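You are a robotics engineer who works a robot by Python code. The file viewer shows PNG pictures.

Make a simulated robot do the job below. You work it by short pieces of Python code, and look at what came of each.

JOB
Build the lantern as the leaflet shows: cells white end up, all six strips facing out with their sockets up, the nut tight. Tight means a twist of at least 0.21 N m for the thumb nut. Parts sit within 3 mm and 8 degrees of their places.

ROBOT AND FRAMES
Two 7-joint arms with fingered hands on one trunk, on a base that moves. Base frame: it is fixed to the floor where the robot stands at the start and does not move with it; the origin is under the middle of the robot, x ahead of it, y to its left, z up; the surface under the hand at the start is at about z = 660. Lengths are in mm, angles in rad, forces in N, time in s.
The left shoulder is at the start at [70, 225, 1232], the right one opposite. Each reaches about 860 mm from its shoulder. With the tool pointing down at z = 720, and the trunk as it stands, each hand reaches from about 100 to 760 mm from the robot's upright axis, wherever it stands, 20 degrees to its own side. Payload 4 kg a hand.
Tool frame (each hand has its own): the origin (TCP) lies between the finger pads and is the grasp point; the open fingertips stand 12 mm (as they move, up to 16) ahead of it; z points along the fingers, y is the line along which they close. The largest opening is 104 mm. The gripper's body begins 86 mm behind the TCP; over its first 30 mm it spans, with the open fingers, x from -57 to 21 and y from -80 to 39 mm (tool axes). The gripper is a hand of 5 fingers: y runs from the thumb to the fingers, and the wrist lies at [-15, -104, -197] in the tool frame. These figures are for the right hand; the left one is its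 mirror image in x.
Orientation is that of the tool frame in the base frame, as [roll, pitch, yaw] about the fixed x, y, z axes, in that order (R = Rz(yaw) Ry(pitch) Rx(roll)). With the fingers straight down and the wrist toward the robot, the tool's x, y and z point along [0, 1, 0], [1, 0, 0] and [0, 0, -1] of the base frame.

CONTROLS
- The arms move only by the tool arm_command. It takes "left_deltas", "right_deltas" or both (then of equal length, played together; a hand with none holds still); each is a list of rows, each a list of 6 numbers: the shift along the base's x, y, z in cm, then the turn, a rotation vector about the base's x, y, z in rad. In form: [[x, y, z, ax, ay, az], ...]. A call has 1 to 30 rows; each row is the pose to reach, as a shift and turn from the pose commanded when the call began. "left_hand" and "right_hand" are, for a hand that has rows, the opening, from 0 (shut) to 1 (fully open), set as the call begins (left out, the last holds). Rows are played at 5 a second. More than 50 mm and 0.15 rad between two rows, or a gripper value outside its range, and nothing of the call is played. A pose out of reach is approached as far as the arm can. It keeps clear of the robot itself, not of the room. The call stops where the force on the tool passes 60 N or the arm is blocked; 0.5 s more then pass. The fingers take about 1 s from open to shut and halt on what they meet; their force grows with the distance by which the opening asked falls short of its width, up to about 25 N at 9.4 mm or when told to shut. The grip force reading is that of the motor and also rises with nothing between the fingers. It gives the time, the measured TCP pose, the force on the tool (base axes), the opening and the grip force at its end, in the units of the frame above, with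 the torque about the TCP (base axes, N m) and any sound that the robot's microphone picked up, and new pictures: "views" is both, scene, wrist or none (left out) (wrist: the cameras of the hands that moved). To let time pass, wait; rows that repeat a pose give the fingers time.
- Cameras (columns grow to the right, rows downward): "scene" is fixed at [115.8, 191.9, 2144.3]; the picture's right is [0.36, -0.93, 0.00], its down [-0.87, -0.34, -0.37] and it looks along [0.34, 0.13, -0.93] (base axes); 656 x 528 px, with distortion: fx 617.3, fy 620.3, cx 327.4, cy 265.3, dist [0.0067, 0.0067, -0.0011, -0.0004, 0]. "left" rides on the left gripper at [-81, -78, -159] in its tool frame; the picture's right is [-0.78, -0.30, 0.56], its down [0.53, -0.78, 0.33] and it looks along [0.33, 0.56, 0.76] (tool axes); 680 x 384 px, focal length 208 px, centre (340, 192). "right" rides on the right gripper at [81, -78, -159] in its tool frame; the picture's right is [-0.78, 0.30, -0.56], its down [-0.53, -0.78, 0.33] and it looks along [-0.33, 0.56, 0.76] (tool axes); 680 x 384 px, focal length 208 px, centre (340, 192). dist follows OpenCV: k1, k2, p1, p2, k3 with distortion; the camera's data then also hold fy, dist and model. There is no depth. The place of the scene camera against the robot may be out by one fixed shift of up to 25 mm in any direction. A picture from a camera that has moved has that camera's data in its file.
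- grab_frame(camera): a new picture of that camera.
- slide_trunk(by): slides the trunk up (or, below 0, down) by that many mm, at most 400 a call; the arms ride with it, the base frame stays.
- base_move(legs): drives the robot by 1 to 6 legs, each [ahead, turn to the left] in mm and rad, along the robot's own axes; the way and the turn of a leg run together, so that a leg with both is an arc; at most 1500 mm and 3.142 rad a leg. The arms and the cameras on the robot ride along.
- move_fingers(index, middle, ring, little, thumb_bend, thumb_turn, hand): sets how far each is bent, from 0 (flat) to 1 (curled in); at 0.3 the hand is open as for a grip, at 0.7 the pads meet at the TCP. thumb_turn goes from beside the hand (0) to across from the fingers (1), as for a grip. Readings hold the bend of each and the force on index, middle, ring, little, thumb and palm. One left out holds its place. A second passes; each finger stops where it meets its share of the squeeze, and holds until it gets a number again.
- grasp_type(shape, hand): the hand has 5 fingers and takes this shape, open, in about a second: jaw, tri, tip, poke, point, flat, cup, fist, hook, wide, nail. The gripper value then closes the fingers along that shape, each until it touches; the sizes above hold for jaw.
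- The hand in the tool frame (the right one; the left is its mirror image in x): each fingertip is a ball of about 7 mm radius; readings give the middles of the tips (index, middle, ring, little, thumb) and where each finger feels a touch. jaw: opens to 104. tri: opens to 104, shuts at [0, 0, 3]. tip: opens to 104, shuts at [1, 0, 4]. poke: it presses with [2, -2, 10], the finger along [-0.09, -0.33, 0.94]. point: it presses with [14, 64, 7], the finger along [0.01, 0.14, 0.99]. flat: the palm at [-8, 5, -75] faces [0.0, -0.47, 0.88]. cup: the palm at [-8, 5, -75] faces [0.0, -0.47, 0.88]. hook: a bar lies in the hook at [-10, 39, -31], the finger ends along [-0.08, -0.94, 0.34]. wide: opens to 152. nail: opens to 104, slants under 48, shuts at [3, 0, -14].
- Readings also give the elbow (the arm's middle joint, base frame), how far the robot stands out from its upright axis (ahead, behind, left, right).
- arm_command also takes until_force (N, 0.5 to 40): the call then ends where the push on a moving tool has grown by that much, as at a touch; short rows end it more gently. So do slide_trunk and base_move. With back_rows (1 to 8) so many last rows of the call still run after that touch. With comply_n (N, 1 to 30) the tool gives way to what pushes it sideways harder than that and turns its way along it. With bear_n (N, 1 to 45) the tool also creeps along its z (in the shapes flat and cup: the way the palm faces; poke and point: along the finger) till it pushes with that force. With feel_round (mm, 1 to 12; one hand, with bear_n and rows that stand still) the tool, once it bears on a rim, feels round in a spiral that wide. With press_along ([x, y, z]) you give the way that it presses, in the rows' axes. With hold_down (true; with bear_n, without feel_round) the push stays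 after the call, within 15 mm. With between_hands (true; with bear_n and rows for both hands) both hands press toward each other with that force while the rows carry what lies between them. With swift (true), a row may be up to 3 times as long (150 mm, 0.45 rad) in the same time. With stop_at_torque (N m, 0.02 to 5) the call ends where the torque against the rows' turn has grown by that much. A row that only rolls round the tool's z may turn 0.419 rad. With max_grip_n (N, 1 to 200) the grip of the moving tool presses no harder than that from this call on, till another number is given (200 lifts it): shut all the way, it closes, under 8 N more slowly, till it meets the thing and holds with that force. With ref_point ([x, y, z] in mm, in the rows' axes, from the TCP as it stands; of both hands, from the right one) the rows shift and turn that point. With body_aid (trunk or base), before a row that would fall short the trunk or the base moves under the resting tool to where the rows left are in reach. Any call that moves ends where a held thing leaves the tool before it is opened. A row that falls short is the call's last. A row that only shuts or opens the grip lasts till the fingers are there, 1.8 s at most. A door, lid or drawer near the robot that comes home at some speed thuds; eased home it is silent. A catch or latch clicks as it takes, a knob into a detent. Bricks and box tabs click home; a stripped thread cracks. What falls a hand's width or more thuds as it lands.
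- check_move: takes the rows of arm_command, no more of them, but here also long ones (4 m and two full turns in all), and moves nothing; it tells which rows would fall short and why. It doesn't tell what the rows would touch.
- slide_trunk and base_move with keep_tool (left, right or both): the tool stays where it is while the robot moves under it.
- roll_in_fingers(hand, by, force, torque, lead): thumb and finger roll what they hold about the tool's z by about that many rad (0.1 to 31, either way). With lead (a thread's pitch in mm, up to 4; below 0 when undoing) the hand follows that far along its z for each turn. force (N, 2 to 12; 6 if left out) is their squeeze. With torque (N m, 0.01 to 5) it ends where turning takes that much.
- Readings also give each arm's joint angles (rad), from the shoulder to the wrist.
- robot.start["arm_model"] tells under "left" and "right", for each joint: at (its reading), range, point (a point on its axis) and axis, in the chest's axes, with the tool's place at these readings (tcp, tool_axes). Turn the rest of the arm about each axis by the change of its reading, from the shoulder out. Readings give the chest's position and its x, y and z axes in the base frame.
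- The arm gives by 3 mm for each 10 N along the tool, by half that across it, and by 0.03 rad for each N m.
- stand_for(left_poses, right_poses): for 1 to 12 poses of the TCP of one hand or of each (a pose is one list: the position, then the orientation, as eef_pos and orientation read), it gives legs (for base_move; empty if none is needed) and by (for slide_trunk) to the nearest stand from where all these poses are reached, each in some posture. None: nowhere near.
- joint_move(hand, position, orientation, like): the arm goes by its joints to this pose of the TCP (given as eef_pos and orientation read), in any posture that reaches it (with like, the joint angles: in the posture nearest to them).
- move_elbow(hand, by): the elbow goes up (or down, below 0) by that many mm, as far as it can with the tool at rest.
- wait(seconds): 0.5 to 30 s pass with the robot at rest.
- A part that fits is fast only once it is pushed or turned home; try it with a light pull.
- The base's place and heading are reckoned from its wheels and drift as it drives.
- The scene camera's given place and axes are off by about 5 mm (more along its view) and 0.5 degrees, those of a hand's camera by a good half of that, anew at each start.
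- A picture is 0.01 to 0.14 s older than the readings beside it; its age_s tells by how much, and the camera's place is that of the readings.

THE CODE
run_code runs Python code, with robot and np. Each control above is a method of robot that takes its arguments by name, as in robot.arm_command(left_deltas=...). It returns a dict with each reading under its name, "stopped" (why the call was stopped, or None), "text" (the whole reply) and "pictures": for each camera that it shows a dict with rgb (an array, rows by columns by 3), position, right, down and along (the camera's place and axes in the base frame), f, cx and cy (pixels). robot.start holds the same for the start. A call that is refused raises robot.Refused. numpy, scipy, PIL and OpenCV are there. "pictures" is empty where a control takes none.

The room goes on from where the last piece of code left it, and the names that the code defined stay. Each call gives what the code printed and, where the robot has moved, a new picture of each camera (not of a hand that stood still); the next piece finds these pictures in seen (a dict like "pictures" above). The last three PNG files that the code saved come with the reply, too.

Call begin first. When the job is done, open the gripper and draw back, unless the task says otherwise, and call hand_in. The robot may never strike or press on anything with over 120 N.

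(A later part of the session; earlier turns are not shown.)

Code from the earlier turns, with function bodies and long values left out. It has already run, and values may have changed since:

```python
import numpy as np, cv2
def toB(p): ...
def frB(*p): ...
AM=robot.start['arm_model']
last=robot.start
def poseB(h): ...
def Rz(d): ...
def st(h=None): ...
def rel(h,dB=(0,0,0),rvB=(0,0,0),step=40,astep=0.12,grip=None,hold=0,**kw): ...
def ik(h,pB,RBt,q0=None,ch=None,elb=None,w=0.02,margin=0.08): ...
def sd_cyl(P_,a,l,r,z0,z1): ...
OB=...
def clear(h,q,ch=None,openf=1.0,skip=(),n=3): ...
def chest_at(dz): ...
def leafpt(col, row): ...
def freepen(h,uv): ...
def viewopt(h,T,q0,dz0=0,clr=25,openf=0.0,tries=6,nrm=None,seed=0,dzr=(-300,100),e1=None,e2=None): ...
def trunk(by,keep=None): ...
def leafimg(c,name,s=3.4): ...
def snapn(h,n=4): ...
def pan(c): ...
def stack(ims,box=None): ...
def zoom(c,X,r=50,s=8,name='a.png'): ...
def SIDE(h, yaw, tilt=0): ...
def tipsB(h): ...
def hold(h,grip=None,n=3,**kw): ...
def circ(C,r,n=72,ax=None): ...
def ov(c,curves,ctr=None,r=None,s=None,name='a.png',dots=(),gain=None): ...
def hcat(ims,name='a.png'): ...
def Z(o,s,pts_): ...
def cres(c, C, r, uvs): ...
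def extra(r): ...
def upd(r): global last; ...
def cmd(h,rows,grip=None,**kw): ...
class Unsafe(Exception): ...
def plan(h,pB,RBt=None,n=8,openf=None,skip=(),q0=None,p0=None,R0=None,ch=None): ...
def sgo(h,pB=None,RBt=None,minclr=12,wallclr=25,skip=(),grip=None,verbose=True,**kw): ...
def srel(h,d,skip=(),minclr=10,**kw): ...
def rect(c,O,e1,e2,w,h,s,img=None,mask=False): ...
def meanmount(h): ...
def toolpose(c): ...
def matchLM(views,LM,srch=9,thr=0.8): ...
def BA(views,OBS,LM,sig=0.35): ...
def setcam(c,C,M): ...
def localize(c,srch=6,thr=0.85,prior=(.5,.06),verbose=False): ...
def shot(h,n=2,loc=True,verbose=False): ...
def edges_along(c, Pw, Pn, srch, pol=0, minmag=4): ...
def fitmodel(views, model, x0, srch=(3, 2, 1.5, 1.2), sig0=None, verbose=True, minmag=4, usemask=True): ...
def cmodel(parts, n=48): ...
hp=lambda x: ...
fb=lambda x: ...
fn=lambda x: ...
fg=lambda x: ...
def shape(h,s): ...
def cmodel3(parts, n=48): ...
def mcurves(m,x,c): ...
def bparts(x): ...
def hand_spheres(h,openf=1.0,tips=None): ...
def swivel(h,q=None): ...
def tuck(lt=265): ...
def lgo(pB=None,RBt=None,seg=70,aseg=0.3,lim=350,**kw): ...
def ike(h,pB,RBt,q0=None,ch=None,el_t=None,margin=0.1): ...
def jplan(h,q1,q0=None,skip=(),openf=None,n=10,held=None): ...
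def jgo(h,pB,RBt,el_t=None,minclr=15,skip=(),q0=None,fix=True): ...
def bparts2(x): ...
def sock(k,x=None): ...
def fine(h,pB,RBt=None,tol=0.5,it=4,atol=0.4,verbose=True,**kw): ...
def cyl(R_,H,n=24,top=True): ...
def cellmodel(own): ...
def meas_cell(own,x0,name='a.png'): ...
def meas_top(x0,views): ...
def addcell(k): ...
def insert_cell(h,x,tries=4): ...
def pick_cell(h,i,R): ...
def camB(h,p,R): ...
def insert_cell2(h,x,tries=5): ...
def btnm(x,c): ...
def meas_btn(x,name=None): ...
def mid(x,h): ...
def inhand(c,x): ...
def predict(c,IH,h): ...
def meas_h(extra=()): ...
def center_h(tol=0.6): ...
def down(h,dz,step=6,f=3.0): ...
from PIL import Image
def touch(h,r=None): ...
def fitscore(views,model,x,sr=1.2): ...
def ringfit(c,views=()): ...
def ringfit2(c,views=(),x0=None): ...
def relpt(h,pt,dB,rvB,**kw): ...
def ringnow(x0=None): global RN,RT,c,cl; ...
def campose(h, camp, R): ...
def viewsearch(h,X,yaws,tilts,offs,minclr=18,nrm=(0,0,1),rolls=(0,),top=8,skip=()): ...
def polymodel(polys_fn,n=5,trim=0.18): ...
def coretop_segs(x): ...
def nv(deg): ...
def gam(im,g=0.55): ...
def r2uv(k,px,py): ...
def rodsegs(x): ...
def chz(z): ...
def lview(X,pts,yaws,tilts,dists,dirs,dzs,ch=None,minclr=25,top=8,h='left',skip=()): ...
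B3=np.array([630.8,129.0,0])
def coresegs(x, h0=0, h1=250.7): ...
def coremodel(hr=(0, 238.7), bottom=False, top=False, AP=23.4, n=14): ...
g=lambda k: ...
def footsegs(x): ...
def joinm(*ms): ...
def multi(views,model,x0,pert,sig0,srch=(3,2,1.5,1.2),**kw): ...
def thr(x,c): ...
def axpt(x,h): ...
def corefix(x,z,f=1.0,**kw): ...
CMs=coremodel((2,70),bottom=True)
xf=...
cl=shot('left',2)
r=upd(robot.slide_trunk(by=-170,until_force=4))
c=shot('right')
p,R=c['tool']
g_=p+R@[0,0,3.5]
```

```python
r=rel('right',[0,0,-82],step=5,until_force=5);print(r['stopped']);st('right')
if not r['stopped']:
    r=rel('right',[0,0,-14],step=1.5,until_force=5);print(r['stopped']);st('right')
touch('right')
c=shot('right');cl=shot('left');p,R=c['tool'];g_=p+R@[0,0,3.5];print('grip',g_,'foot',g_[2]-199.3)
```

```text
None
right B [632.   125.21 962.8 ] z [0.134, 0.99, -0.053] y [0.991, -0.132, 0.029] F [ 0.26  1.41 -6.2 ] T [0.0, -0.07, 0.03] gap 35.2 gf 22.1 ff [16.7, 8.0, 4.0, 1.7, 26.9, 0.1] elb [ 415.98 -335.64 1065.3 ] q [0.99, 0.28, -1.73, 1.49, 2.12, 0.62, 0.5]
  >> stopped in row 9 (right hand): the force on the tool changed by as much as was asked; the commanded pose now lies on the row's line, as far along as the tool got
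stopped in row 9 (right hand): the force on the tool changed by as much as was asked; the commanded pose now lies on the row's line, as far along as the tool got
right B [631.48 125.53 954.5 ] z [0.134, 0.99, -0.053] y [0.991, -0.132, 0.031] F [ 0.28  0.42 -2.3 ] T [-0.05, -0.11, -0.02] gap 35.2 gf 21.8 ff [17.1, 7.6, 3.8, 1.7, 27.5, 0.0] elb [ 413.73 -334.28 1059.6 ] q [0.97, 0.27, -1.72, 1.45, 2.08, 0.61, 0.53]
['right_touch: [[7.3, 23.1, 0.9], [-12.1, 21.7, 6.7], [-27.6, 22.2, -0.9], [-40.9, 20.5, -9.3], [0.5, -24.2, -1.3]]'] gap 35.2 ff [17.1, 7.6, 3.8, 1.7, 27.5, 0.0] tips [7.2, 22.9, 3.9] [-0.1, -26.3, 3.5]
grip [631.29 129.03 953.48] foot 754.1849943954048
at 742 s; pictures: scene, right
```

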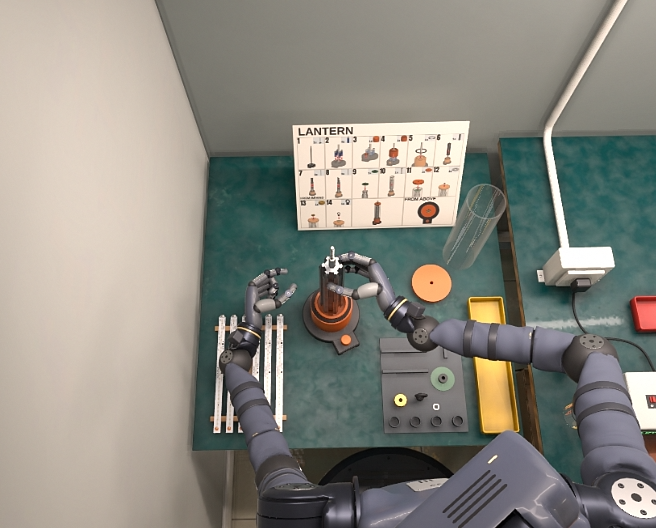

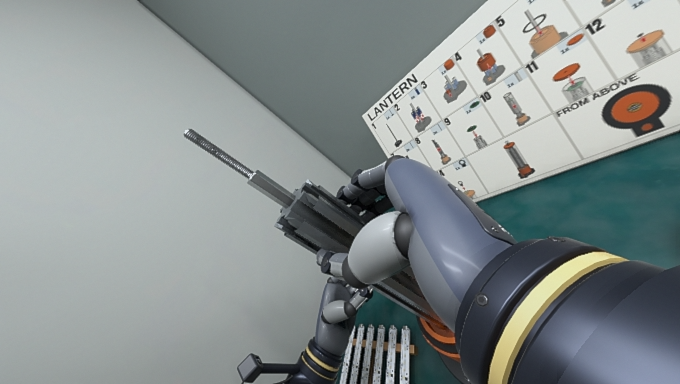

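```python
OB['core']=lambda P_:sd_cyl(P_,630.8,129,27,754,1004.5)
rng=np.random.default_rng(0)
def iks(h,p,R,ch,n=8,el_t=None,skip=('rod','core')):
    rg=np.array(AM[h]['range']);out=[]
    for i in range(n):
        q0=np.array([0.6,0.2,0.2,1.5,0,-0.8,0])+rng.normal(0,1,7)*[.4,.2,.6,.3,1.5,.8,1.6]
        q,e,el=ike(h,p,R,q0=q0,ch=ch,el_t=el_t)
        if e<1:
            cl_=clear(h,q,ch,.2,skip=skip,n=1)[0];mg=np.minimum(q-rg[:,0],rg[:,1]-q)
            out.append((min(mg.min(),cl_[0]/150),q,el,cl_))
    return sorted(out,key=lambda t:-t[0])
for tilt in(90,0):
  for N in(55,115,175,235,295,355):
    R=SIDE('left',N+180,tilt)
    for z,cz in((1282,1440),(1045,1250)):
        o=iks('left',B3+19.2*nv(N)+[0,0,z],R,chz(cz))
        print(tilt,N,z,(round(o[0][0],2),o[0][1],o[0][2].round(),o[0][3]) if o else None)
```

```text
90 55 1282 (np.float64(0.1), array([ 0.79,  0.31, -0.17,  1.87,  0.73, -1.91, -0.1 ]), array([ 392.,  287., 1231.]), (113, 'wall', 64))
90 55 1045 (np.float64(0.12), array([ 0.65,  0.19, -0.06,  1.87,  0.57, -1.89, -0.25]), array([ 367.,  251., 1005.]), (149, 'wall', 64))
90 115 1282 (0.07, array([ 1.31,  0.7 , -1.12,  2.01,  0.81, -1.91,  1.46]), array([ 412.,  389., 1380.]), (11, 'wall', 64))
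90 115 1045 (np.float64(0.1), array([ 1.09,  0.66, -1.01,  2.02,  0.63, -1.91,  1.39]), array([ 399.,  380., 1134.]), (20, 'wall', 64))
90 175 1282 (np.float64(0.28), array([ 2.1 ,  0.31, -2.17,  1.64,  1.75, -1.72,  2.61]), array([ 436.,  275., 1591.]), (125, 'wall', 64))
90 175 1045 (np.float64(0.35), array([ 2.02,  0.29, -2.21,  1.65, -1.44,  1.65, -0.48]), array([ 448.,  269., 1379.]), (131, 'wall', 64))
90 235 1282 (np.float64(0.1), array([ 1.99,  0.15, -2.26,  1.11, -0.83,  1.91,  0.1 ]), array([ 460.,  224., 1561.]), (176, 'wall', 64))
90 235 1045 (np.float64(0.1), array([ 1.84,  0.2 , -2.11,  1.12, -1.  ,  1.91,  0.17]), array([ 472.,  239., 1325.]), (161, 'wall', 64))
90 295 1282 (np.float64(0.21), array([ 1.95,  0.25, -2.35,  0.93, -0.36,  1.74,  0.85]), array([ 460.,  257., 1547.]), (143, 'wall', 64))
90 295 1045 (np.float64(0.1), array([ 1.54,  0.38, -1.52,  0.94,  2.09, -1.91, -2.03]), array([ 468.,  293., 1240.]), (107, 'wall', 64))
90 355 1282 (np.float64(0.1), array([ 1.06,  0.42, -0.44,  1.36, -1.73,  1.91,  2.19]), array([ 430.,  315., 1307.]), (85, 'wall', 64))
90 355 1045 (np.float64(0.1), array([ 0.94,  0.37, -0.37,  1.37,  1.3 , -1.91, -1.03]), array([ 417.,  302., 1083.]), (98, 'wall', 64))
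0 55 1282 (np.float64(0.11), array([ 0.73,  0.19,  0.32,  1.07, -1.56,  1.89, -2.89]), array([ 384.,  258., 1212.]), (45, 'wall', 65))
0 55 1045 (np.float64(0.1), array([ 1.54,  0.63, -2.47,  0.95, -2.43, -1.47, -0.72]), array([ 428.,  374., 1226.]), (26, 'wall', 64))
0 115 1282 (np.float64(0.4), array([ 0.  ,  0.17,  0.21,  2.11, -2.06,  0.79, -2.28]), array([ 175.,  251., 1116.]), (130, 'wall', 65))
0 115 1045 (np.float64(0.5), array([-0.06,  0.16,  0.19,  2.02,  1.22, -0.7 ,  0.66]), array([154., 248., 924.]), (130, 'wall', 65))
0 175 1282 (np.float64(0.36), array([ 0.17,  0.21, -0.7 ,  2.15, -1.18, -1.44,  2.59]), array([ 223.,  249., 1122.]), (151, 'wall', 64))
0 175 1045 (np.float64(0.27), array([ 0.08,  0.21, -0.69,  2.05, -1.25, -1.37,  2.73]), array([197., 249., 927.]), (151, 'wall', 64))
0 235 1282 None
0 235 1045 None
0 295 1282 None
0 295 1045 None
0 355 1282 None
0 355 1045 None
at 742 s; pictures: none, as the robot has not moved
```

```python
for N in(85,100,145,190,205):
    R=SIDE('left',N+180,0)
    for z,cz in((1282,1440),(1045,1250)):
        o=iks('left',B3+19.2*nv(N)+[0,0,z],R,chz(cz),n=5)
        print(N,z,(round(o[0][0],2),o[0][1],o[0][2].round(),o[0][3]) if o else None)
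p,R=poseB('right');q=np.array(last['right_joint angles']);ax=np.array([631,129,p[2]])
for d in(15,30,45,60,75):
    Q=Rz(d);q,e,el,w=ik('right',ax+Q@(p-ax),Q@R,q);print(d,q,round(e,1),el.round(),clear('right',q,openf=.4,skip=['core','rod'],n=2))
def arcrows(h,ax,deg,step=2.5,dz=0):
    p,R=poseB(h);n=int(np.ceil(abs(deg)/step));rows=[]
    for i in range(1,n+1):
        d=deg*i/n;v=p-ax;v[2]=0;rows.append([float(t) for t in np.r_[frB(Rz(d)@v-v+[0,0,dz*i/n])/10,0,0,np.radians(d)]])
    return rows
print(robot.check_move(right_deltas=arcrows('right',ax,60,5))['text'].split('\n')[0])
print(robot.check_move(right_deltas=arcrows('right',ax,-45,5))['text'].split('\n')[0])
```

```text
85 1282 (0.38, array([ 0.35,  0.15,  0.37,  1.68,  1.5 , -1.41,  0.49]), array([ 282.,  248., 1141.]), (57, 'wall', 65))
85 1045 (0.38, array([ 0.29,  0.16,  0.34,  1.59,  1.55, -1.37,  0.35]), array([265., 251., 945.]), (57, 'wall', 65))
100 1282 (np.float64(0.57), array([ 0.16,  0.16,  0.31,  1.92,  1.38, -1.1 ,  0.62]), array([ 225.,  251., 1123.]), (87, 'wall', 65))
100 1045 (np.float64(0.56), array([ 0.1 ,  0.16,  0.29,  1.83,  1.46, -1.04,  0.46]), array([206., 251., 929.]), (87, 'wall', 65))
145 1282 (np.float64(0.21), array([-0.12,  0.18, -0.18,  2.31, -0.41, -0.66,  2.06]), array([ 135.,  249., 1115.]), (151, 'wall', 64))
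145 1045 (np.float64(0.31), array([-0.19,  0.17, -0.18,  2.2 , -0.54, -0.5 ,  2.19]), array([111., 243., 926.]), (157, 'wall', 64))
190 1282 (np.float64(0.1), array([ 0.44,  0.21, -0.95,  1.97,  1.93,  1.91, -0.47]), array([ 303.,  243., 1150.]), (157, 'wall', 64))
190 1045 (np.float64(0.16), array([ 0.35,  0.21, -0.94,  1.87,  1.9 ,  1.85, -0.34]), array([278., 243., 948.]), (157, 'wall', 64))
205 1282 (np.float64(0.1), array([ 0.39, -0.06, -0.77,  1.74, -1.5 , -1.91,  2.63]), array([ 292.,  157., 1142.]), (208, 'wall', 52))
205 1045 (np.float64(0.1), array([ 0.34, -0.04, -0.79,  1.65,  1.67,  1.91, -0.36]), array([278., 164., 945.]), (208, 'wall', 52))
15 [ 1.18  0.24 -1.97  1.31  1.6   0.55  1.24] 0.0 [ 447. -322. 1115.] [(140, 'lant', 23), (173, 'bottle', 57)]
30 [ 1.29  0.12 -2.18  1.05  1.13  0.74  1.89] 0.0 [ 464. -284. 1144.] [(126, 'tube', 65), (140, 'lant', 23)]
45 [ 1.27 -0.08 -2.38  0.6   0.92  1.09  2.31] 0.0 [ 459. -222. 1134.] [(82, 'tube', 65), (140, 'lant', 23)]
60 [ 1.12 -0.23 -2.14  0.12  0.43  1.38  2.6 ] 22.8 [ 433. -170. 1100.] [(69, 'tube', 65), (146, 'lant', 23)]
75 [ 1.15 -0.23 -1.89  0.12  0.08  1.48  2.64] 58.2 [ 437. -166. 1111.] [(72, 'tube', 65), (157, 'lant', 23)]
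right hand would fall short: row 11, 12 (row 11: the arm is stretched; short by 1.0 mm and 0.07 rad; the last pose is in reach with the trunk moved by -100.0 mm; with body_aid the robot looks for a place from which the rows are in reach)
every row is in reach
at 742 s; pictures: scene
```

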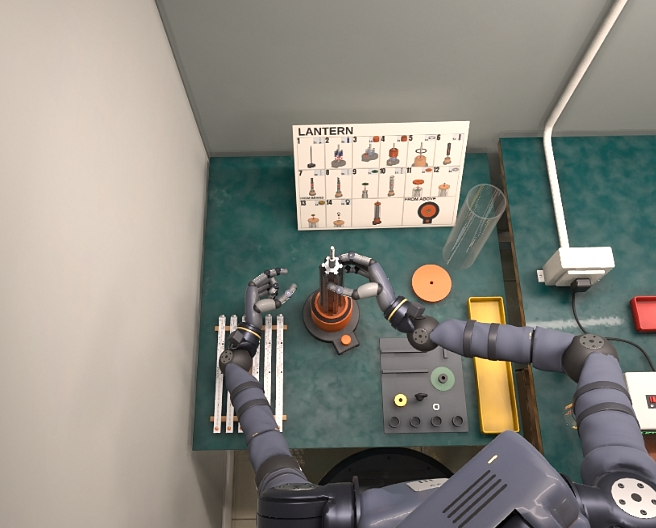

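```python
sc=shot('scene',4)
im=rect(sc,[780,300,678],[0,-1,0],[-1,0,0],330,300,3).copy()
for r_ in(71,100,110):cv2.circle(im,(int((300-129)*3),int((780-630.8)*3)),int(r_*3),(255,255,0),1)
Image.fromarray(im).save('r2.png')
```

```text
at 742 s; pictures: r2.png
```

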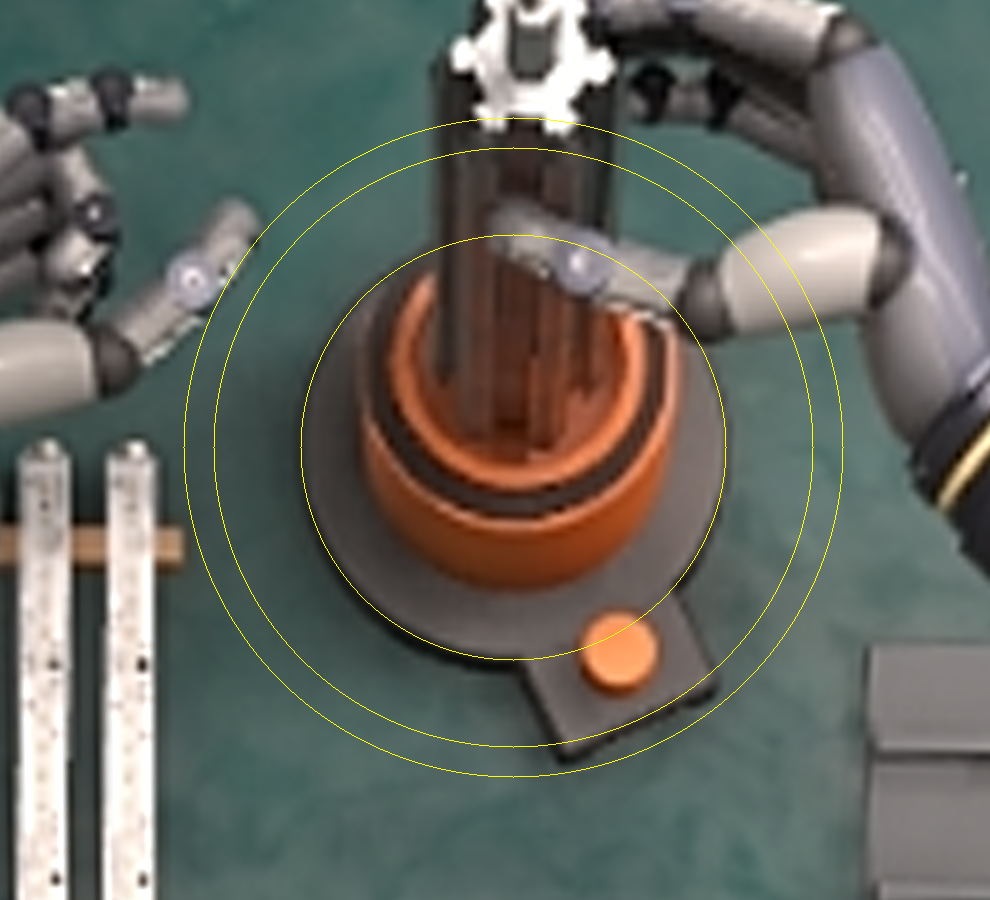

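```python
r=upd(robot.arm_command(right_deltas=arcrows('right',ax,15,1.5),stop_at_torque=1.5));print(r['stopped']);st('right');touch('right');print(last['right_fingertips'])
c=shot('right');cl=shot('left')
sc=shot('scene',2)
def lant_top(sc,name='r2.png',C=None):
    C=B3 if C is None else C
    im=rect(sc,[780,300,680],[0,-1,0],[-1,0,0],330,300,2.5).copy()
    for r_ in(71,105):cv2.circle(im,(int((300-C[1])*2.5),int((780-C[0])*2.5)),int(r_*2.5),(255,255,0),1)
    if name:Image.fromarray(im).save(name)
    return im
def tabang(sc,C=None):
    C=B3 if C is None else C
    im=rect(sc,[C[0]+110,C[1]+110,699.6],[0,-1,0],[-1,0,0],220,220,2).astype(float)
    ys,xs=np.mgrid[:440,:440];a=110-(ys+.5)/2;l=110-(xs+.5)/2;rr=np.hypot(a,l)
    m=(im[...,0]>200)&(im[...,0]-im[...,2]>100)&(rr>68)&(rr<96)&(im[...,1]>130)
    if m.sum()<100:return None
    return np.degrees(np.arctan2(l[m].mean(),a[m].mean()))%360,m.sum()
print(tabang(sc));lant_top(sc)
```

```text
None
right B [633.28 126.74 953.3 ] z [-0.098, 0.994, -0.049] y [0.995, 0.099, 0.022] F [-3.62  0.41  0.2 ] T [-0.04, -0.15, -0.96] gap 29.6 gf 21.9 ff [17.6, 14.3, 1.3, 1.0, 26.2, 0.0] elb [ 428.95 -332.01 1084.1 ] q [1.06, 0.28, -1.78, 1.32, 1.53, 0.44, 1.17]
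['right_touch: [[8.0, 21.8, 9.7], [-10.3, 21.8, 11.1], [-27.1, 21.4, -2.4], [-45.1, 20.6, -6.5], [1.0, -25.1, -2.1]]'] gap 29.6 ff [17.6, 14.3, 1.3, 1.0, 26.2, 0.0] tips [6.3, 20.7, 2.9] [1.3, -23.6, 4.0]
[[6.3, 20.7, 2.9], [-10.4, 23.3, 4.2], [-27.1, 21.4, -0.1], [-43.2, 19.1, -13.0], [1.3, -23.6, 4.0]]
(np.float64(206.1666891644621), np.int64(1515))
at 745 s; pictures: scene, right, r2.png
```

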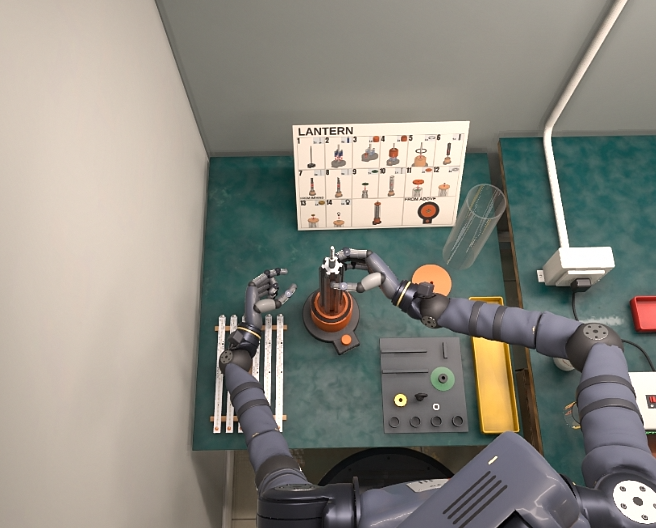

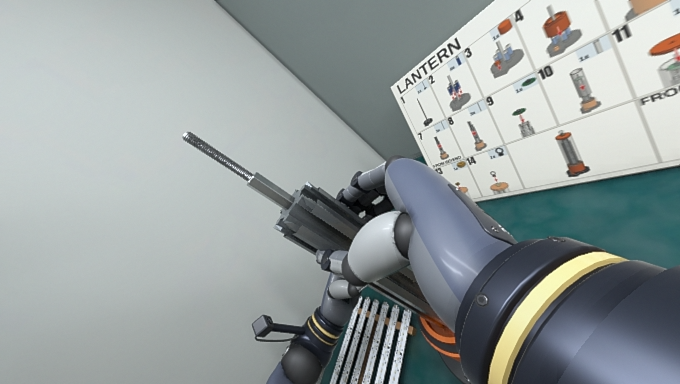

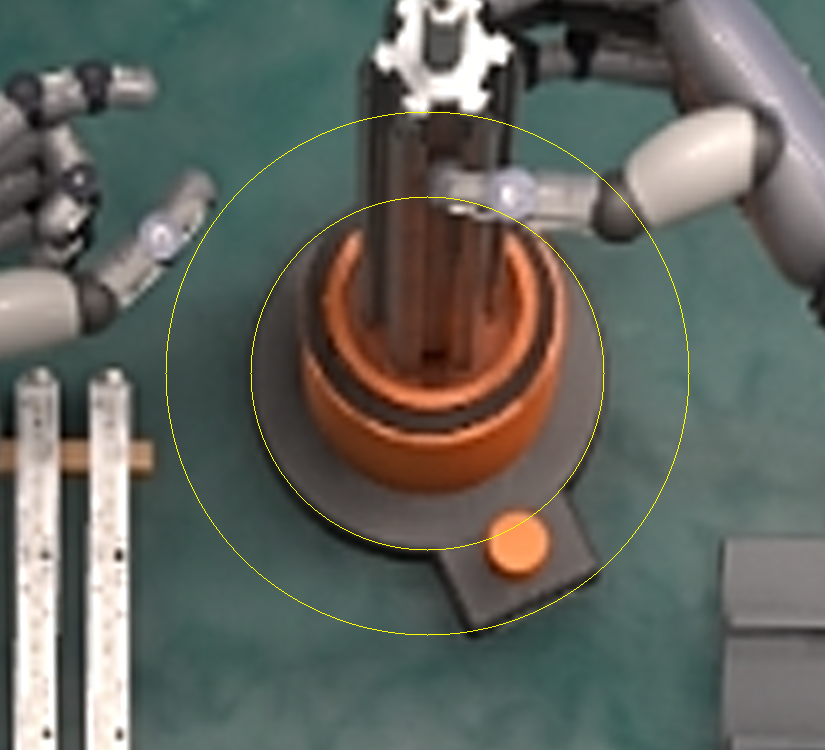

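```python
for k in range(3):
    r=rel('right',[-0.2,0,1.0],hold=2);print(toB(r['right_mean force']),r['right_wrist_torque'],r['right_finger_gap'],r['right_finger forces'],poseB('right')[0])
sc=shot('scene',2);print(tabang(sc));touch('right')
```

```text
[-3.19 -0.2  -1.61] [0.0, -0.08, -0.9] 29.7 [17.4, 14.6, 1.4, 0.7, 25.9, 0.0] [633.28 126.74 953.5 ]
[-3.45 -0.4  -2.55] [-0.02, -0.07, -0.94] 29.7 [17.6, 14.7, 1.5, 0.7, 25.9, 0.0] [633.32 126.83 953.7 ]
[-1.87 -0.44 -4.8 ] [0.0, -0.05, -0.92] 29.7 [17.4, 15.2, 1.5, 1.0, 25.2, 0.1] [633.19 126.78 953.8 ]
(np.float64(206.25086719839297), np.int64(1513))
['right_touch: [[5.9, 22.1, 10.6], [-10.8, 21.9, 10.0], [-27.2, 20.5, -2.1], [-45.0, 19.8, -7.3], [0.5, -25.1, -2.0]]'] gap 29.7 ff [17.4, 15.2, 1.5, 1.0, 25.2, 0.1] tips [4.9, 20.9, 2.3] [1.3, -23.6, 4.0]
at 747 s; pictures: scene
```

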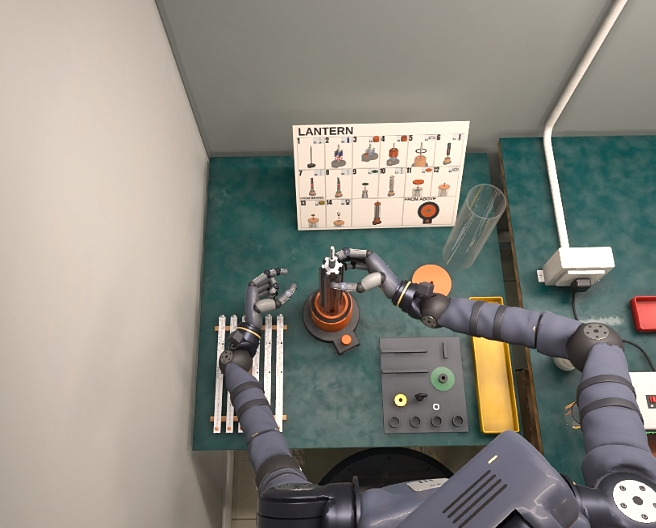

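```python
for k in range(4):
    r=rel('right',[-0.2,0,1.2],hold=2);F=toB(r['right_mean force']);print(F,r['right_wrist_torque'],r['right_finger_gap'],r['right_finger forces'],poseB('right')[0])
    if F[2]<-11.5:break
sc=shot('scene',2);print(tabang(sc));touch('right')
```

```text
[-0.73  0.42 -8.48] [-0.06, -0.07, -0.89] 29.7 [17.9, 15.5, 1.9, 1.0, 25.3, 0.0] [632.33 126.27 955.3 ]
[ -1.24   0.28 -11.98] [-0.1, -0.04, -0.79] 29.7 [16.2, 16.0, 1.8, 1.0, 25.1, 0.0] [632.24 126.3  955.8 ]
(np.float64(206.52891764497429), np.int64(1526))
['right_touch: [[3.2, 22.7, 9.8], [-11.9, 22.1, 10.2], [-27.9, 21.4, -1.9], [-45.8, 20.3, -6.5], [0.5, -25.1, -1.2]]'] gap 29.7 ff [16.2, 16.0, 1.8, 1.0, 25.1, 0.0] tips [4.9, 20.9, 2.3] [0.3, -23.5, 2.9]
at 748 s; pictures: scene
```

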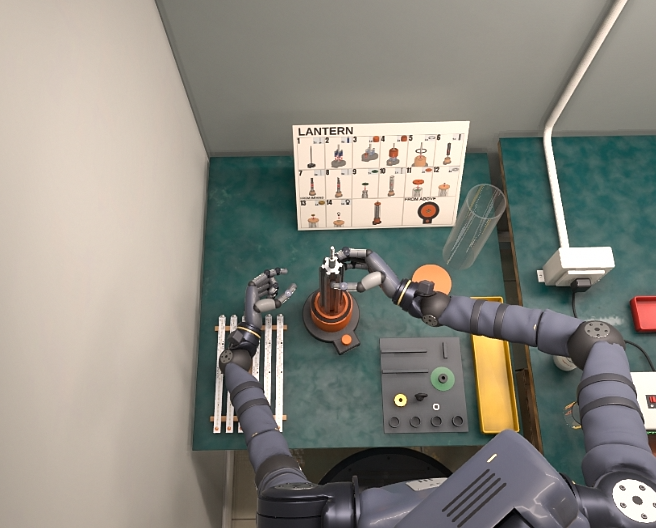

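```python
def lantax(c):
    # rod thread silhouette -> can't give depth from one view; use grip centre
    p,R=c['tool'];return p+R@[0,-1.2,3.5]
p,R=poseB('right');ax=p+R@[0,-1.0,3.5];print(ax)
r=upd(robot.arm_command(right_deltas=arcrows('right',ax,10,1.0),stop_at_torque=0.5));print(r['stopped']);st('right');touch('right')
sc=shot('scene',2);print(tabang(sc))
```

```text
[630.84 129.66 955.57]
None
right B [633.49 126.98 957.1 ] z [-0.281, 0.958, -0.052] y [0.959, 0.282, 0.021] F [  0.34  -1.01 -11.3 ] T [0.01, -0.09, -0.79] gap 30.1 gf 22.1 ff [23.7, 10.9, 2.6, 1.0, 24.4, 0.1] elb [ 452.96 -310.22 1129.8 ] q [1.23, 0.21, -2.02, 1.19, 1.21, 0.58, 1.69]
['right_touch: [[5.7, 22.9, 10.7], [-15.7, 23.8, 10.5], [-28.3, 22.5, -0.7], [-45.4, 20.9, -6.7], [-0.1, -24.0, -0.2]]'] gap 30.1 ff [23.7, 10.9, 2.6, 1.0, 24.4, 0.1] tips [4.9, 22.0, 4.7] [0.3, -23.5, 2.9]
(np.float64(215.34325673221755), np.int64(1349))
at 751 s; pictures: scene, right
```

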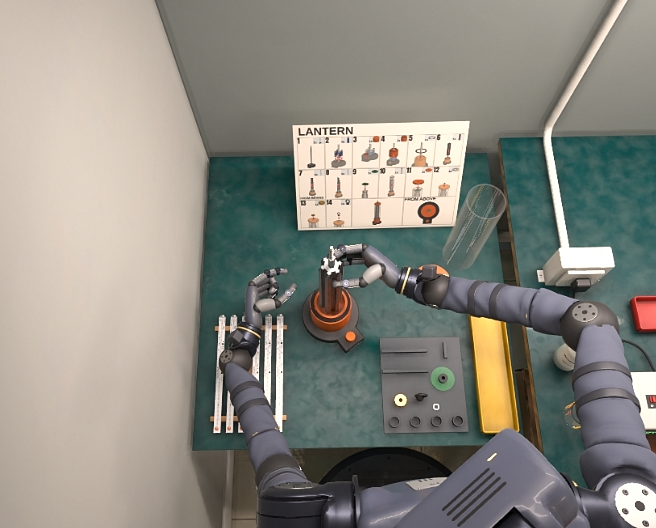

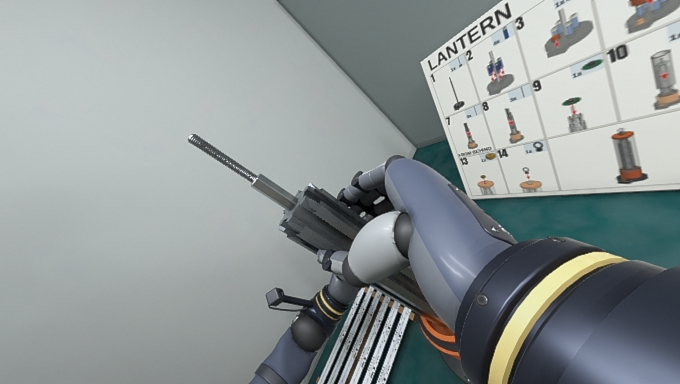

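```python
p,R=poseB('right');ax=p+R@[0,-1.0,3.5];print(ax)
r=upd(robot.arm_command(right_deltas=arcrows('right',ax,20,1.5),stop_at_torque=0.5));print(r['stopped']);st('right');touch('right')
sc=shot('scene',2);print(tabang(sc));lant_top(sc)
```

```text
[631.54 130.05 956.9 ]
None
right B [633.04 128.25 958.8 ] z [-0.593, 0.804, -0.051] y [0.804, 0.594, 0.02] F [ 1.59 -0.87 -8.8 ] T [0.02, -0.04, -0.85] gap 31.1 gf 22.0 ff [22.8, 11.5, 2.5, 1.9, 25.9, 0.1] elb [ 460.68 -246.88 1127.7 ] q [1.24, 0.0, -2.13, 0.69, 0.65, 0.98, 2.36]
['right_touch: [[7.8, 24.2, 10.6], [-11.7, 25.4, 11.4], [-28.7, 21.8, -0.4], [-46.9, 19.7, -4.5], [1.1, -25.2, 1.9]]'] gap 31.1 ff [22.8, 11.5, 2.5, 1.9, 25.9, 0.1] tips [4.4, 23.3, 3.9] [0.5, -26.2, 3.4]
(np.float64(223.29757716187086), np.int64(1423))
at 754 s; pictures: scene, right, r2.png
```

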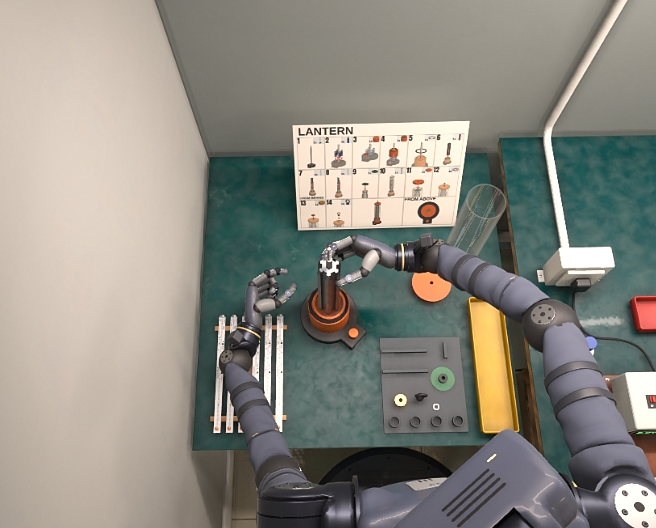

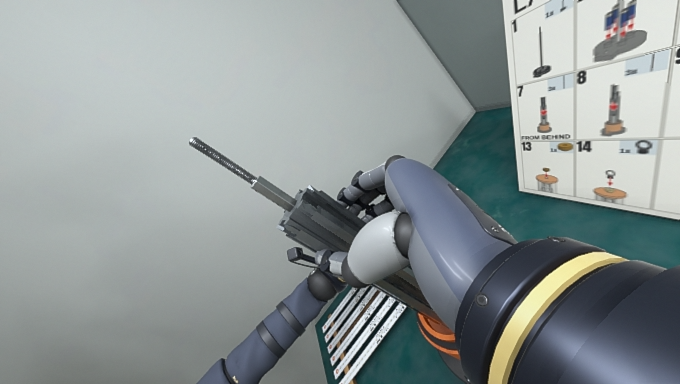

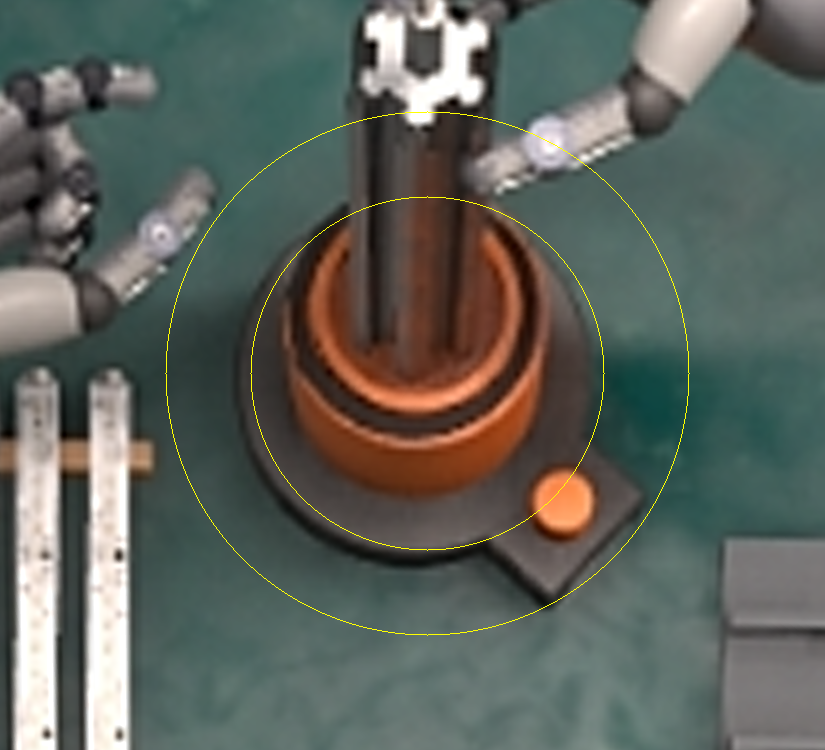

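```python
p,R=poseB('right');ax=p+R@[0,-1.0,3.5]
r=relpt('right',ax,[-1.5,3.5,-3.5],np.radians([0,0,-12]),astep=0.03,hold=2);print(toB(r['right_mean force']));st('right');touch('right')
r=hold('right',0.7,n=6);st('right');touch('right');print(r['text'].split('\n')[0])
c=shot('right');cl=shot('left');sc=shot('scene',2);lant_top(sc)
```

```text
[ 0.95  2.82 -0.79]
right B [630.2  132.66 958.4 ] z [-0.425, 0.904, -0.05] y [0.904, 0.427, 0.036] F [ 0.95  3.61 -0.6 ] T [0.06, -0.19, -0.33] gap 30.5 gf 21.6 ff [10.1, 10.0, 4.1, 2.3, 21.9, 0.0] elb [ 452.96 -296.05 1121.4 ] q [1.2, 0.15, -1.96, 1.01, 0.77, 0.67, 2.09]
['right_touch: [[5.0, 24.0, 9.1], [-10.8, 23.0, 11.5], [-27.8, 23.4, -2.2], [-46.1, 22.2, -6.3], [0.0, -23.1, -2.1]]'] gap 30.5 ff [10.1, 10.0, 4.1, 2.3, 21.9, 0.0] tips [5.1, 21.7, 3.5] [1.2, -21.9, 2.4]
right B [629.23 132.41 957.  ] z [-0.426, 0.903, -0.055] y [0.903, 0.428, 0.026] F [ 0.35 -0.47  0.  ] T [0.03, 0.01, -0.02] gap 73.3 gf 0.0 ff [0.0, 0.1, 0.0, 0.0, 0.0, 0.0] elb [ 452.96 -296.05 1121.4 ] q [1.2, 0.15, -1.97, 1.01, 0.77, 0.66, 2.09]
[] gap 73.3 ff [0.0, 0.1, 0.0, 0.0, 0.0, 0.0] tips [7.0, 42.9, 4.3] [-0.4, -43.8, 2.9]
clock: 759.3
at 759 s; pictures: scene, right, r2.png
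```

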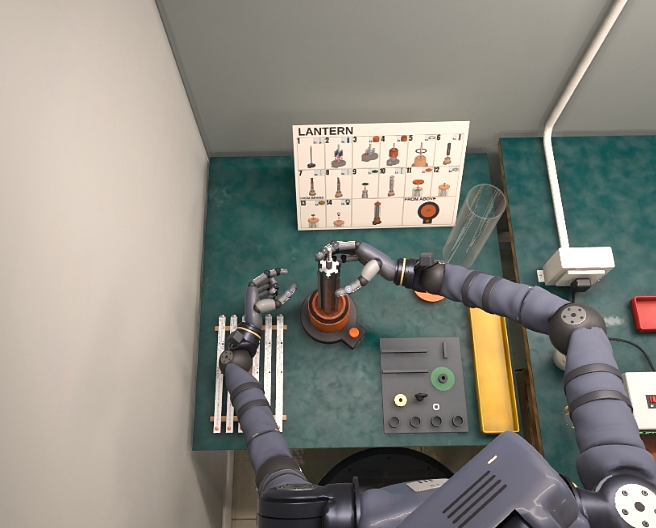

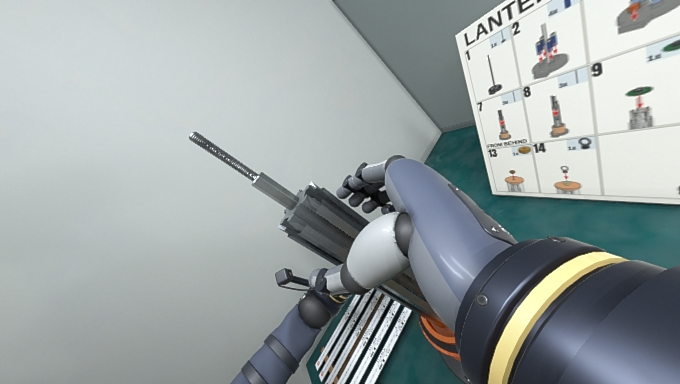

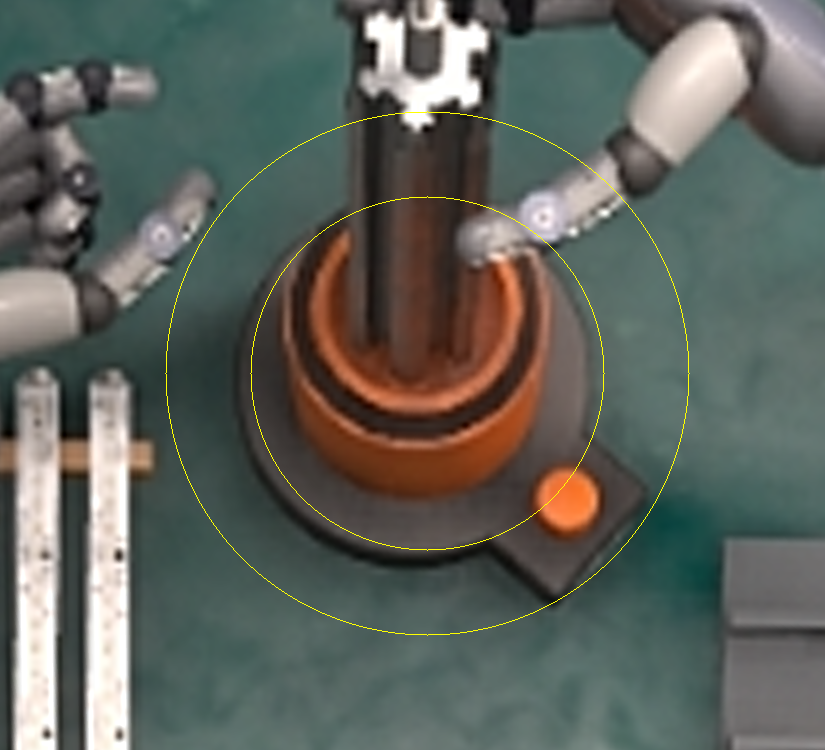

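```python
p,R=poseB('right')
r=rel('right',-70*R[:,2],step=15,until_force=3);print(r['stopped'])
OB['core']=lambda P_:sd_cyl(P_,629,134.5,27,754,1004.5)
sgo('right',[610,30,900],SIDE('right',80,35),minclr=10)
c=shot('right',3);cl=shot('left',3);sc=shot('scene',3)
BTN=cmodel3([(0,11,0)])
xcol=fitmodel([c,cl],cmodel3([(0,39.5,1),(-8,48,1)]),[629,134.5,765.2,0,0],sig0=[3,3,.3,.1,.1])
xbt=multi([c,sc],BTN,[575,75,699.6,0,0],[(0,0),(-3,0),(3,0),(0,3),(0,-3)],[3,3,1,.5,.5])
d=xbt[:2]-xcol[:2];print(np.hypot(*d),np.degrees(np.arctan2(d[1],d[0]))%360)
ov(c,mcurves(BTN,xbt,c)+[circ(xcol[:3],39.5)],r=100,s=4,name='r2.png')
```

```text
None
right [609.6  29.5 901.3] elb [ 290. -366.  964.] [(74, 'core', 6), (76, 'psu', 64)]
fit [629.27 134.47 765.07   0.01   0.02] n [24, 21] med 0.23
best [574.51  73.87 700.94   0.31  -9.04] score 77 of 48
81.68184830651234 227.893702455981
at 764 s; pictures: scene, right, r2.png
```

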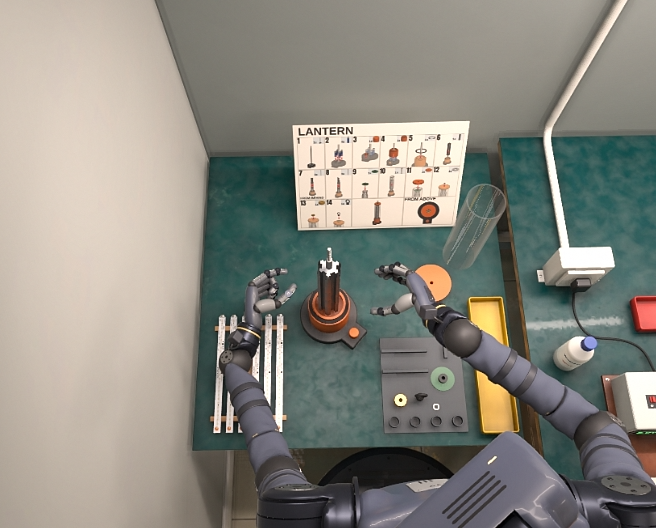

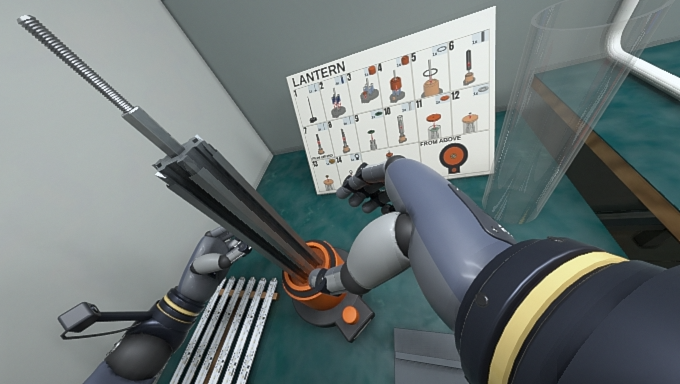

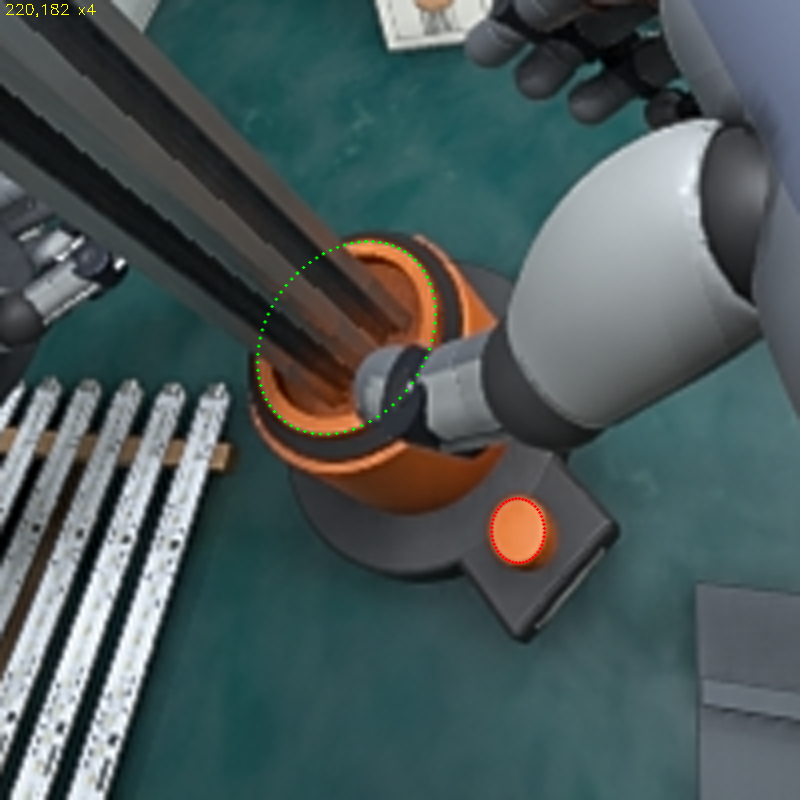

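```python
def setlant(a,l,tab):
    global B3,TAB
    B3=np.array([a,l,0.]);TAB=tab%360;bt=B3+81*nv(tab)
    OB['core']=lambda P_:sd_cyl(P_,a,l,27,754,1004.5)
    OB['rod']=lambda P_:sd_cyl(P_,a,l,6.5,660,1094.5)
    OB['lant']=lambda P_:sd_cyl(P_,a,l,50,660,765)
    OB['base']=lambda P_:sd_cyl(P_,a,l,71,660,682)
    OB['btn']=lambda P_:np.minimum(sd_cyl(P_,bt[0],bt[1],12,660,700),sd_cyl(P_,bt[0],bt[1],32,660,682))
setlant(629.3,134.5,227.9)
for cz in(1150,1200):
  q=np.array([0.5,0.1,-0.8,1.5,0.3,-0.5,1.8])
  for yaw in(35,48,70,90,110,125,135):
    R=SIDE('right',yaw,0);q,e,el,w=ik('right',B3+[0,0,840]-3.5*R[:,2],R,q,chz(cz));print(cz,yaw,q,round(e,1),el.round(),clear('right',q,chz(cz),openf=.4,skip=['core','rod'],n=2))
st('right');st('left')
```

```text
1150 35 [ 0.13 -0.32 -0.84  1.33 -1.52 -0.88  2.92] 20.8 [ 203. -142.  846.] [(33, 'lant', 27), (98, 'btn', 22)]
1150 48 [ 0.05 -0.3  -0.69  1.4  -1.57 -0.5   2.92] 10.1 [ 182. -151.  839.] [(27, 'lant', 26), (91, 'btn', 41)]
1150 70 [ 0.22 -0.05 -0.77  1.42 -1.24 -0.19  2.92] 0.0 [ 236. -231.  832.] [(23, 'lant', 26), (72, 'bench2', 64)]
1150 90 [ 0.42  0.09 -0.85  1.31 -0.98  0.16  2.92] 0.0 [ 297. -276.  854.] [(23, 'lant', 26), (62, 'bench2', 64)]
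1150 110 [ 0.61  0.06 -0.85  1.01 -0.88  0.64  2.9 ] 0.0 [ 351. -266.  888.] [(23, 'lant', 26), (96, 'bench2', 64)]
1150 125 [ 0.82 -0.09 -0.84  0.55 -0.83  1.07  2.79] 0.0 [ 399. -219.  936.] [(23, 'lant', 26), (93, 'tube', 65)]
1150 135 [ 1.   -0.23 -0.93  0.13 -0.74  1.32  2.66] 13.0 [ 424. -171.  987.] [(27, 'lant', 25), (80, 'tube', 65)]
1200 35 [ 0.1  -0.32 -0.79  1.27 -1.53 -0.82  2.92] 38.5 [ 197. -142.  894.] [(41, 'lant', 27), (109, 'btn', 23)]
1200 48 [ 0.04 -0.3  -0.65  1.33 -1.57 -0.46  2.92] 27.4 [ 180. -151.  889.] [(35, 'lant', 27), (103, 'btn', 41)]
1200 70 [ 0.06 -0.32 -0.36  1.24 -1.07  0.21  2.34] 0.0 [ 188. -149.  891.] [(23, 'lant', 26), (89, 'btn', 42)]
1200 90 [ 0.25 -0.2  -0.37  1.12 -1.39  0.53  2.84] 0.0 [ 248. -189.  892.] [(23, 'lant', 26), (97, 'btn', 44)]
1200 110 [ 0.52 -0.17 -0.37  0.76 -1.31  0.92  2.8 ] 0.0 [ 328. -199.  928.] [(23, 'lant', 26), (102, 'base', 23)]
1200 125 [ 0.88 -0.24 -0.59  0.13 -1.    1.21  2.56] 8.7 [ 407. -173. 1011.] [(26, 'lant', 25), (99, 'tube', 65)]
1200 135 [ 0.92 -0.24 -0.62  0.13 -1.07  1.28  2.61] 30.4 [ 414. -173. 1020.] [(32, 'lant', 23), (90, 'tube', 65)]
right B [609.65  29.51 901.3 ] z [0.147, 0.808, -0.57] y [0.984, -0.177, 0.003] F [ 0.59 -0.14 -0.5 ] T [0.04, 0.01, -0.01] gap 73.3 gf 0.1 ff [0.1, 0.0, 0.0, 0.0, 0.0, 0.0] elb [ 290.13 -365.97  964.2 ] q [0.43, 0.38, -0.94, 1.79, 0.14, -0.71, 1.66]
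left B [675.13 230.63 809.6 ] z [0.496, -0.868, -0.002] y [0.868, 0.496, -0.0] F [ 0.02 -0.22  0.2 ] T [-0.02, -0.0, 0.02] gap 29.0 gf 0.1 ff [0.1, 0.0, 0.0, 0.1, 0.1, 0.0] elb [227.43 238.21 928.7 ] q [0.16, 0.12, 0.37, 1.01, 1.96, -0.86, -0.49]
at 764 s; pictures: none, as the robot has not moved
```

```python
for cz in(1150,1248):
  q=np.array(last['left_joint angles'])
  for yaw in(-72,-85,-72,-55,-35,-15,0,10):
    R=SIDE('left',yaw,0);q,e,el=ike('left',B3+[0,0,850]-3.5*R[:,2],R,q,chz(cz));print(cz,yaw,q,round(e,1),el.round(),clear('left',q,chz(cz),openf=.4,skip=['core','rod'],n=2))
```

```text
1150 -72 [-0.04  0.17  0.16  1.68  1.64 -0.74  0.14] 0.0 [160. 250. 825.] [(34, 'lant', 22), (108, 'strips', 61)]
1150 -85 [ 0.1   0.17  0.24  1.51  1.67 -1.07  0.09] 0.0 [206. 250. 829.] [(34, 'lant', 22), (86, 'wall', 65)]
1150 -72 [-0.04  0.17  0.16  1.68  1.64 -0.75  0.14] 0.0 [161. 250. 825.] [(34, 'lant', 22), (108, 'strips', 61)]
1150 -55 [-0.17  0.18  0.01  1.84  1.43 -0.28  0.33] 0.0 [118. 249. 827.] [(34, 'lant', 22), (109, 'strips', 61)]
1150 -35 [-0.21  0.18 -0.22  1.91 -1.18 -0.32  2.86] 0.0 [106. 246. 828.] [(34, 'lant', 22), (112, 'base', 22)]
1150 -15 [-0.22 -0.14 -0.21  1.87 -1.54 -0.56  2.9 ] 4.2 [102. 140. 827.] [(36, 'lant', 22), (114, 'base', 22)]
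1150 0 [-0.1  -0.11 -0.4   1.77 -1.56 -1.03  2.9 ] 12.0 [140. 148. 822.] [(42, 'lant', 22), (120, 'base', 22)]
1150 10 [ 0.01 -0.11 -0.49  1.68 -1.57 -1.31  2.9 ] 16.4 [175. 145. 823.] [(46, 'lant', 22), (119, 'btn', 42)]
1248 -72 [-0.    0.18  0.1   1.33  1.99 -0.77 -0.33] 0.0 [173. 250. 923.] [(34, 'lant', 22), (112, 'base', 22)]
1248 -85 [ 0.15  0.17  0.19  1.14  1.84 -1.1  -0.28] 0.0 [222. 251. 930.] [(34, 'lant', 22), (86, 'wall', 65)]
1248 -72 [-0.    0.17  0.1   1.33  1.99 -0.77 -0.33] 0.0 [173. 249. 923.] [(34, 'lant', 22), (112, 'base', 22)]
1248 -55 [-0.13  0.18 -0.05  1.49  2.42 -0.35 -0.7 ] 0.0 [131. 248. 923.] [(34, 'lant', 22), (112, 'base', 22)]
1248 -35 [-0.2  -0.16  0.1   1.56  2.76 -0.23 -1.34] 0.1 [108. 140. 924.] [(34, 'lant', 22), (112, 'base', 22)]
1248 -15 [-0.19 -0.3   0.2   1.58  2.76 -0.22 -1.46] 46.1 [112.  96. 934.] [(42, 'lant', 25), (114, 'base', 22)]
1248 0 [-0.19 -0.3   0.22  1.61  2.76 -0.17 -1.45] 95.4 [112.  97. 934.] [(47, 'lant', 25), (119, 'base', 22)]
1248 10 [-0.19 -0.3   0.23  1.63  2.76 -0.13 -1.44] 128.2 [112.  97. 934.] [(52, 'lant', 25), (122, 'base', 22)]
at 764 s; pictures: none, as the robot has not moved
```

```python
jgo('left',[600,290,900],SIDE('left',-45,30))
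def corepose(c,views=(),th=None,verbose=True):
    m=coremodel((120,236),top=False,n=16);th=(TAB%60) if th is None else th
    x=multi([c]+list(views),m,[B3[0],B3[1],753.8,0,0,th],[(0,0),(-2,0),(2,0),(0,2),(0,-2),(0,0,0,0,0,4),(0,0,0,0,0,-4)],[3,3,.01,.03,.03,4]);return x,m
Rt=SIDE('right',47.9,0);Gt=B3+[0,0,962]-3.5*Rt[:,2]
q,e,el,w=ik('right',Gt,Rt);print(q,e,el)
q,e,el,w=ik('right',Gt-55*Rt[:,2],Rt);print(q,e,el)
sgo('right',Gt-60*SIDE('right',62,0)[:,2],SIDE('right',56,0),minclr=8)
c=shot('right',2);xk,m=corepose(c)
ov(c,mcurves(m,xk,c),name='r2.png',gain=.6);st('right')
```

```text
left [599.7 290.2 900.1] elb [105. 263. 928.] plan [111. 249. 922.] [(47, 'core', 34, 0.2), (50, 'wall', 65, 0.5)]
[ 0.06 -0.3  -0.71  1.44 -1.57 -0.53  2.92] 0.6431444774576119 [ 184.96 -150.64  933.92]
[ 0.13 -0.01 -0.96  1.64 -1.32 -0.79  2.92] 0.005721854776637815 [ 203.65 -239.25  918.37]
right [599.7  80.  961.4] elb [ 179. -239.  915.] [(36, 'core', 34), (56, 'rod', 34)]
best [629.33 134.34 753.8    0.     0.    52.07] score 32 of 64
right B [599.74  79.99 961.4 ] z [0.556, 0.831, -0.004] y [0.831, -0.556, 0.005] F [-0.71 -0.14 -0.2 ] T [-0.03, -0.01, 0.01] gap 73.3 gf 0.0 ff [0.0, 0.0, 0.1, 0.1, 0.0, 0.0] elb [ 179.18 -238.91  915.  ] q [0.04, -0.02, -0.76, 1.69, -1.21, -0.45, 2.75]
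at 769 s; pictures: scene, right, left, r2.png
```

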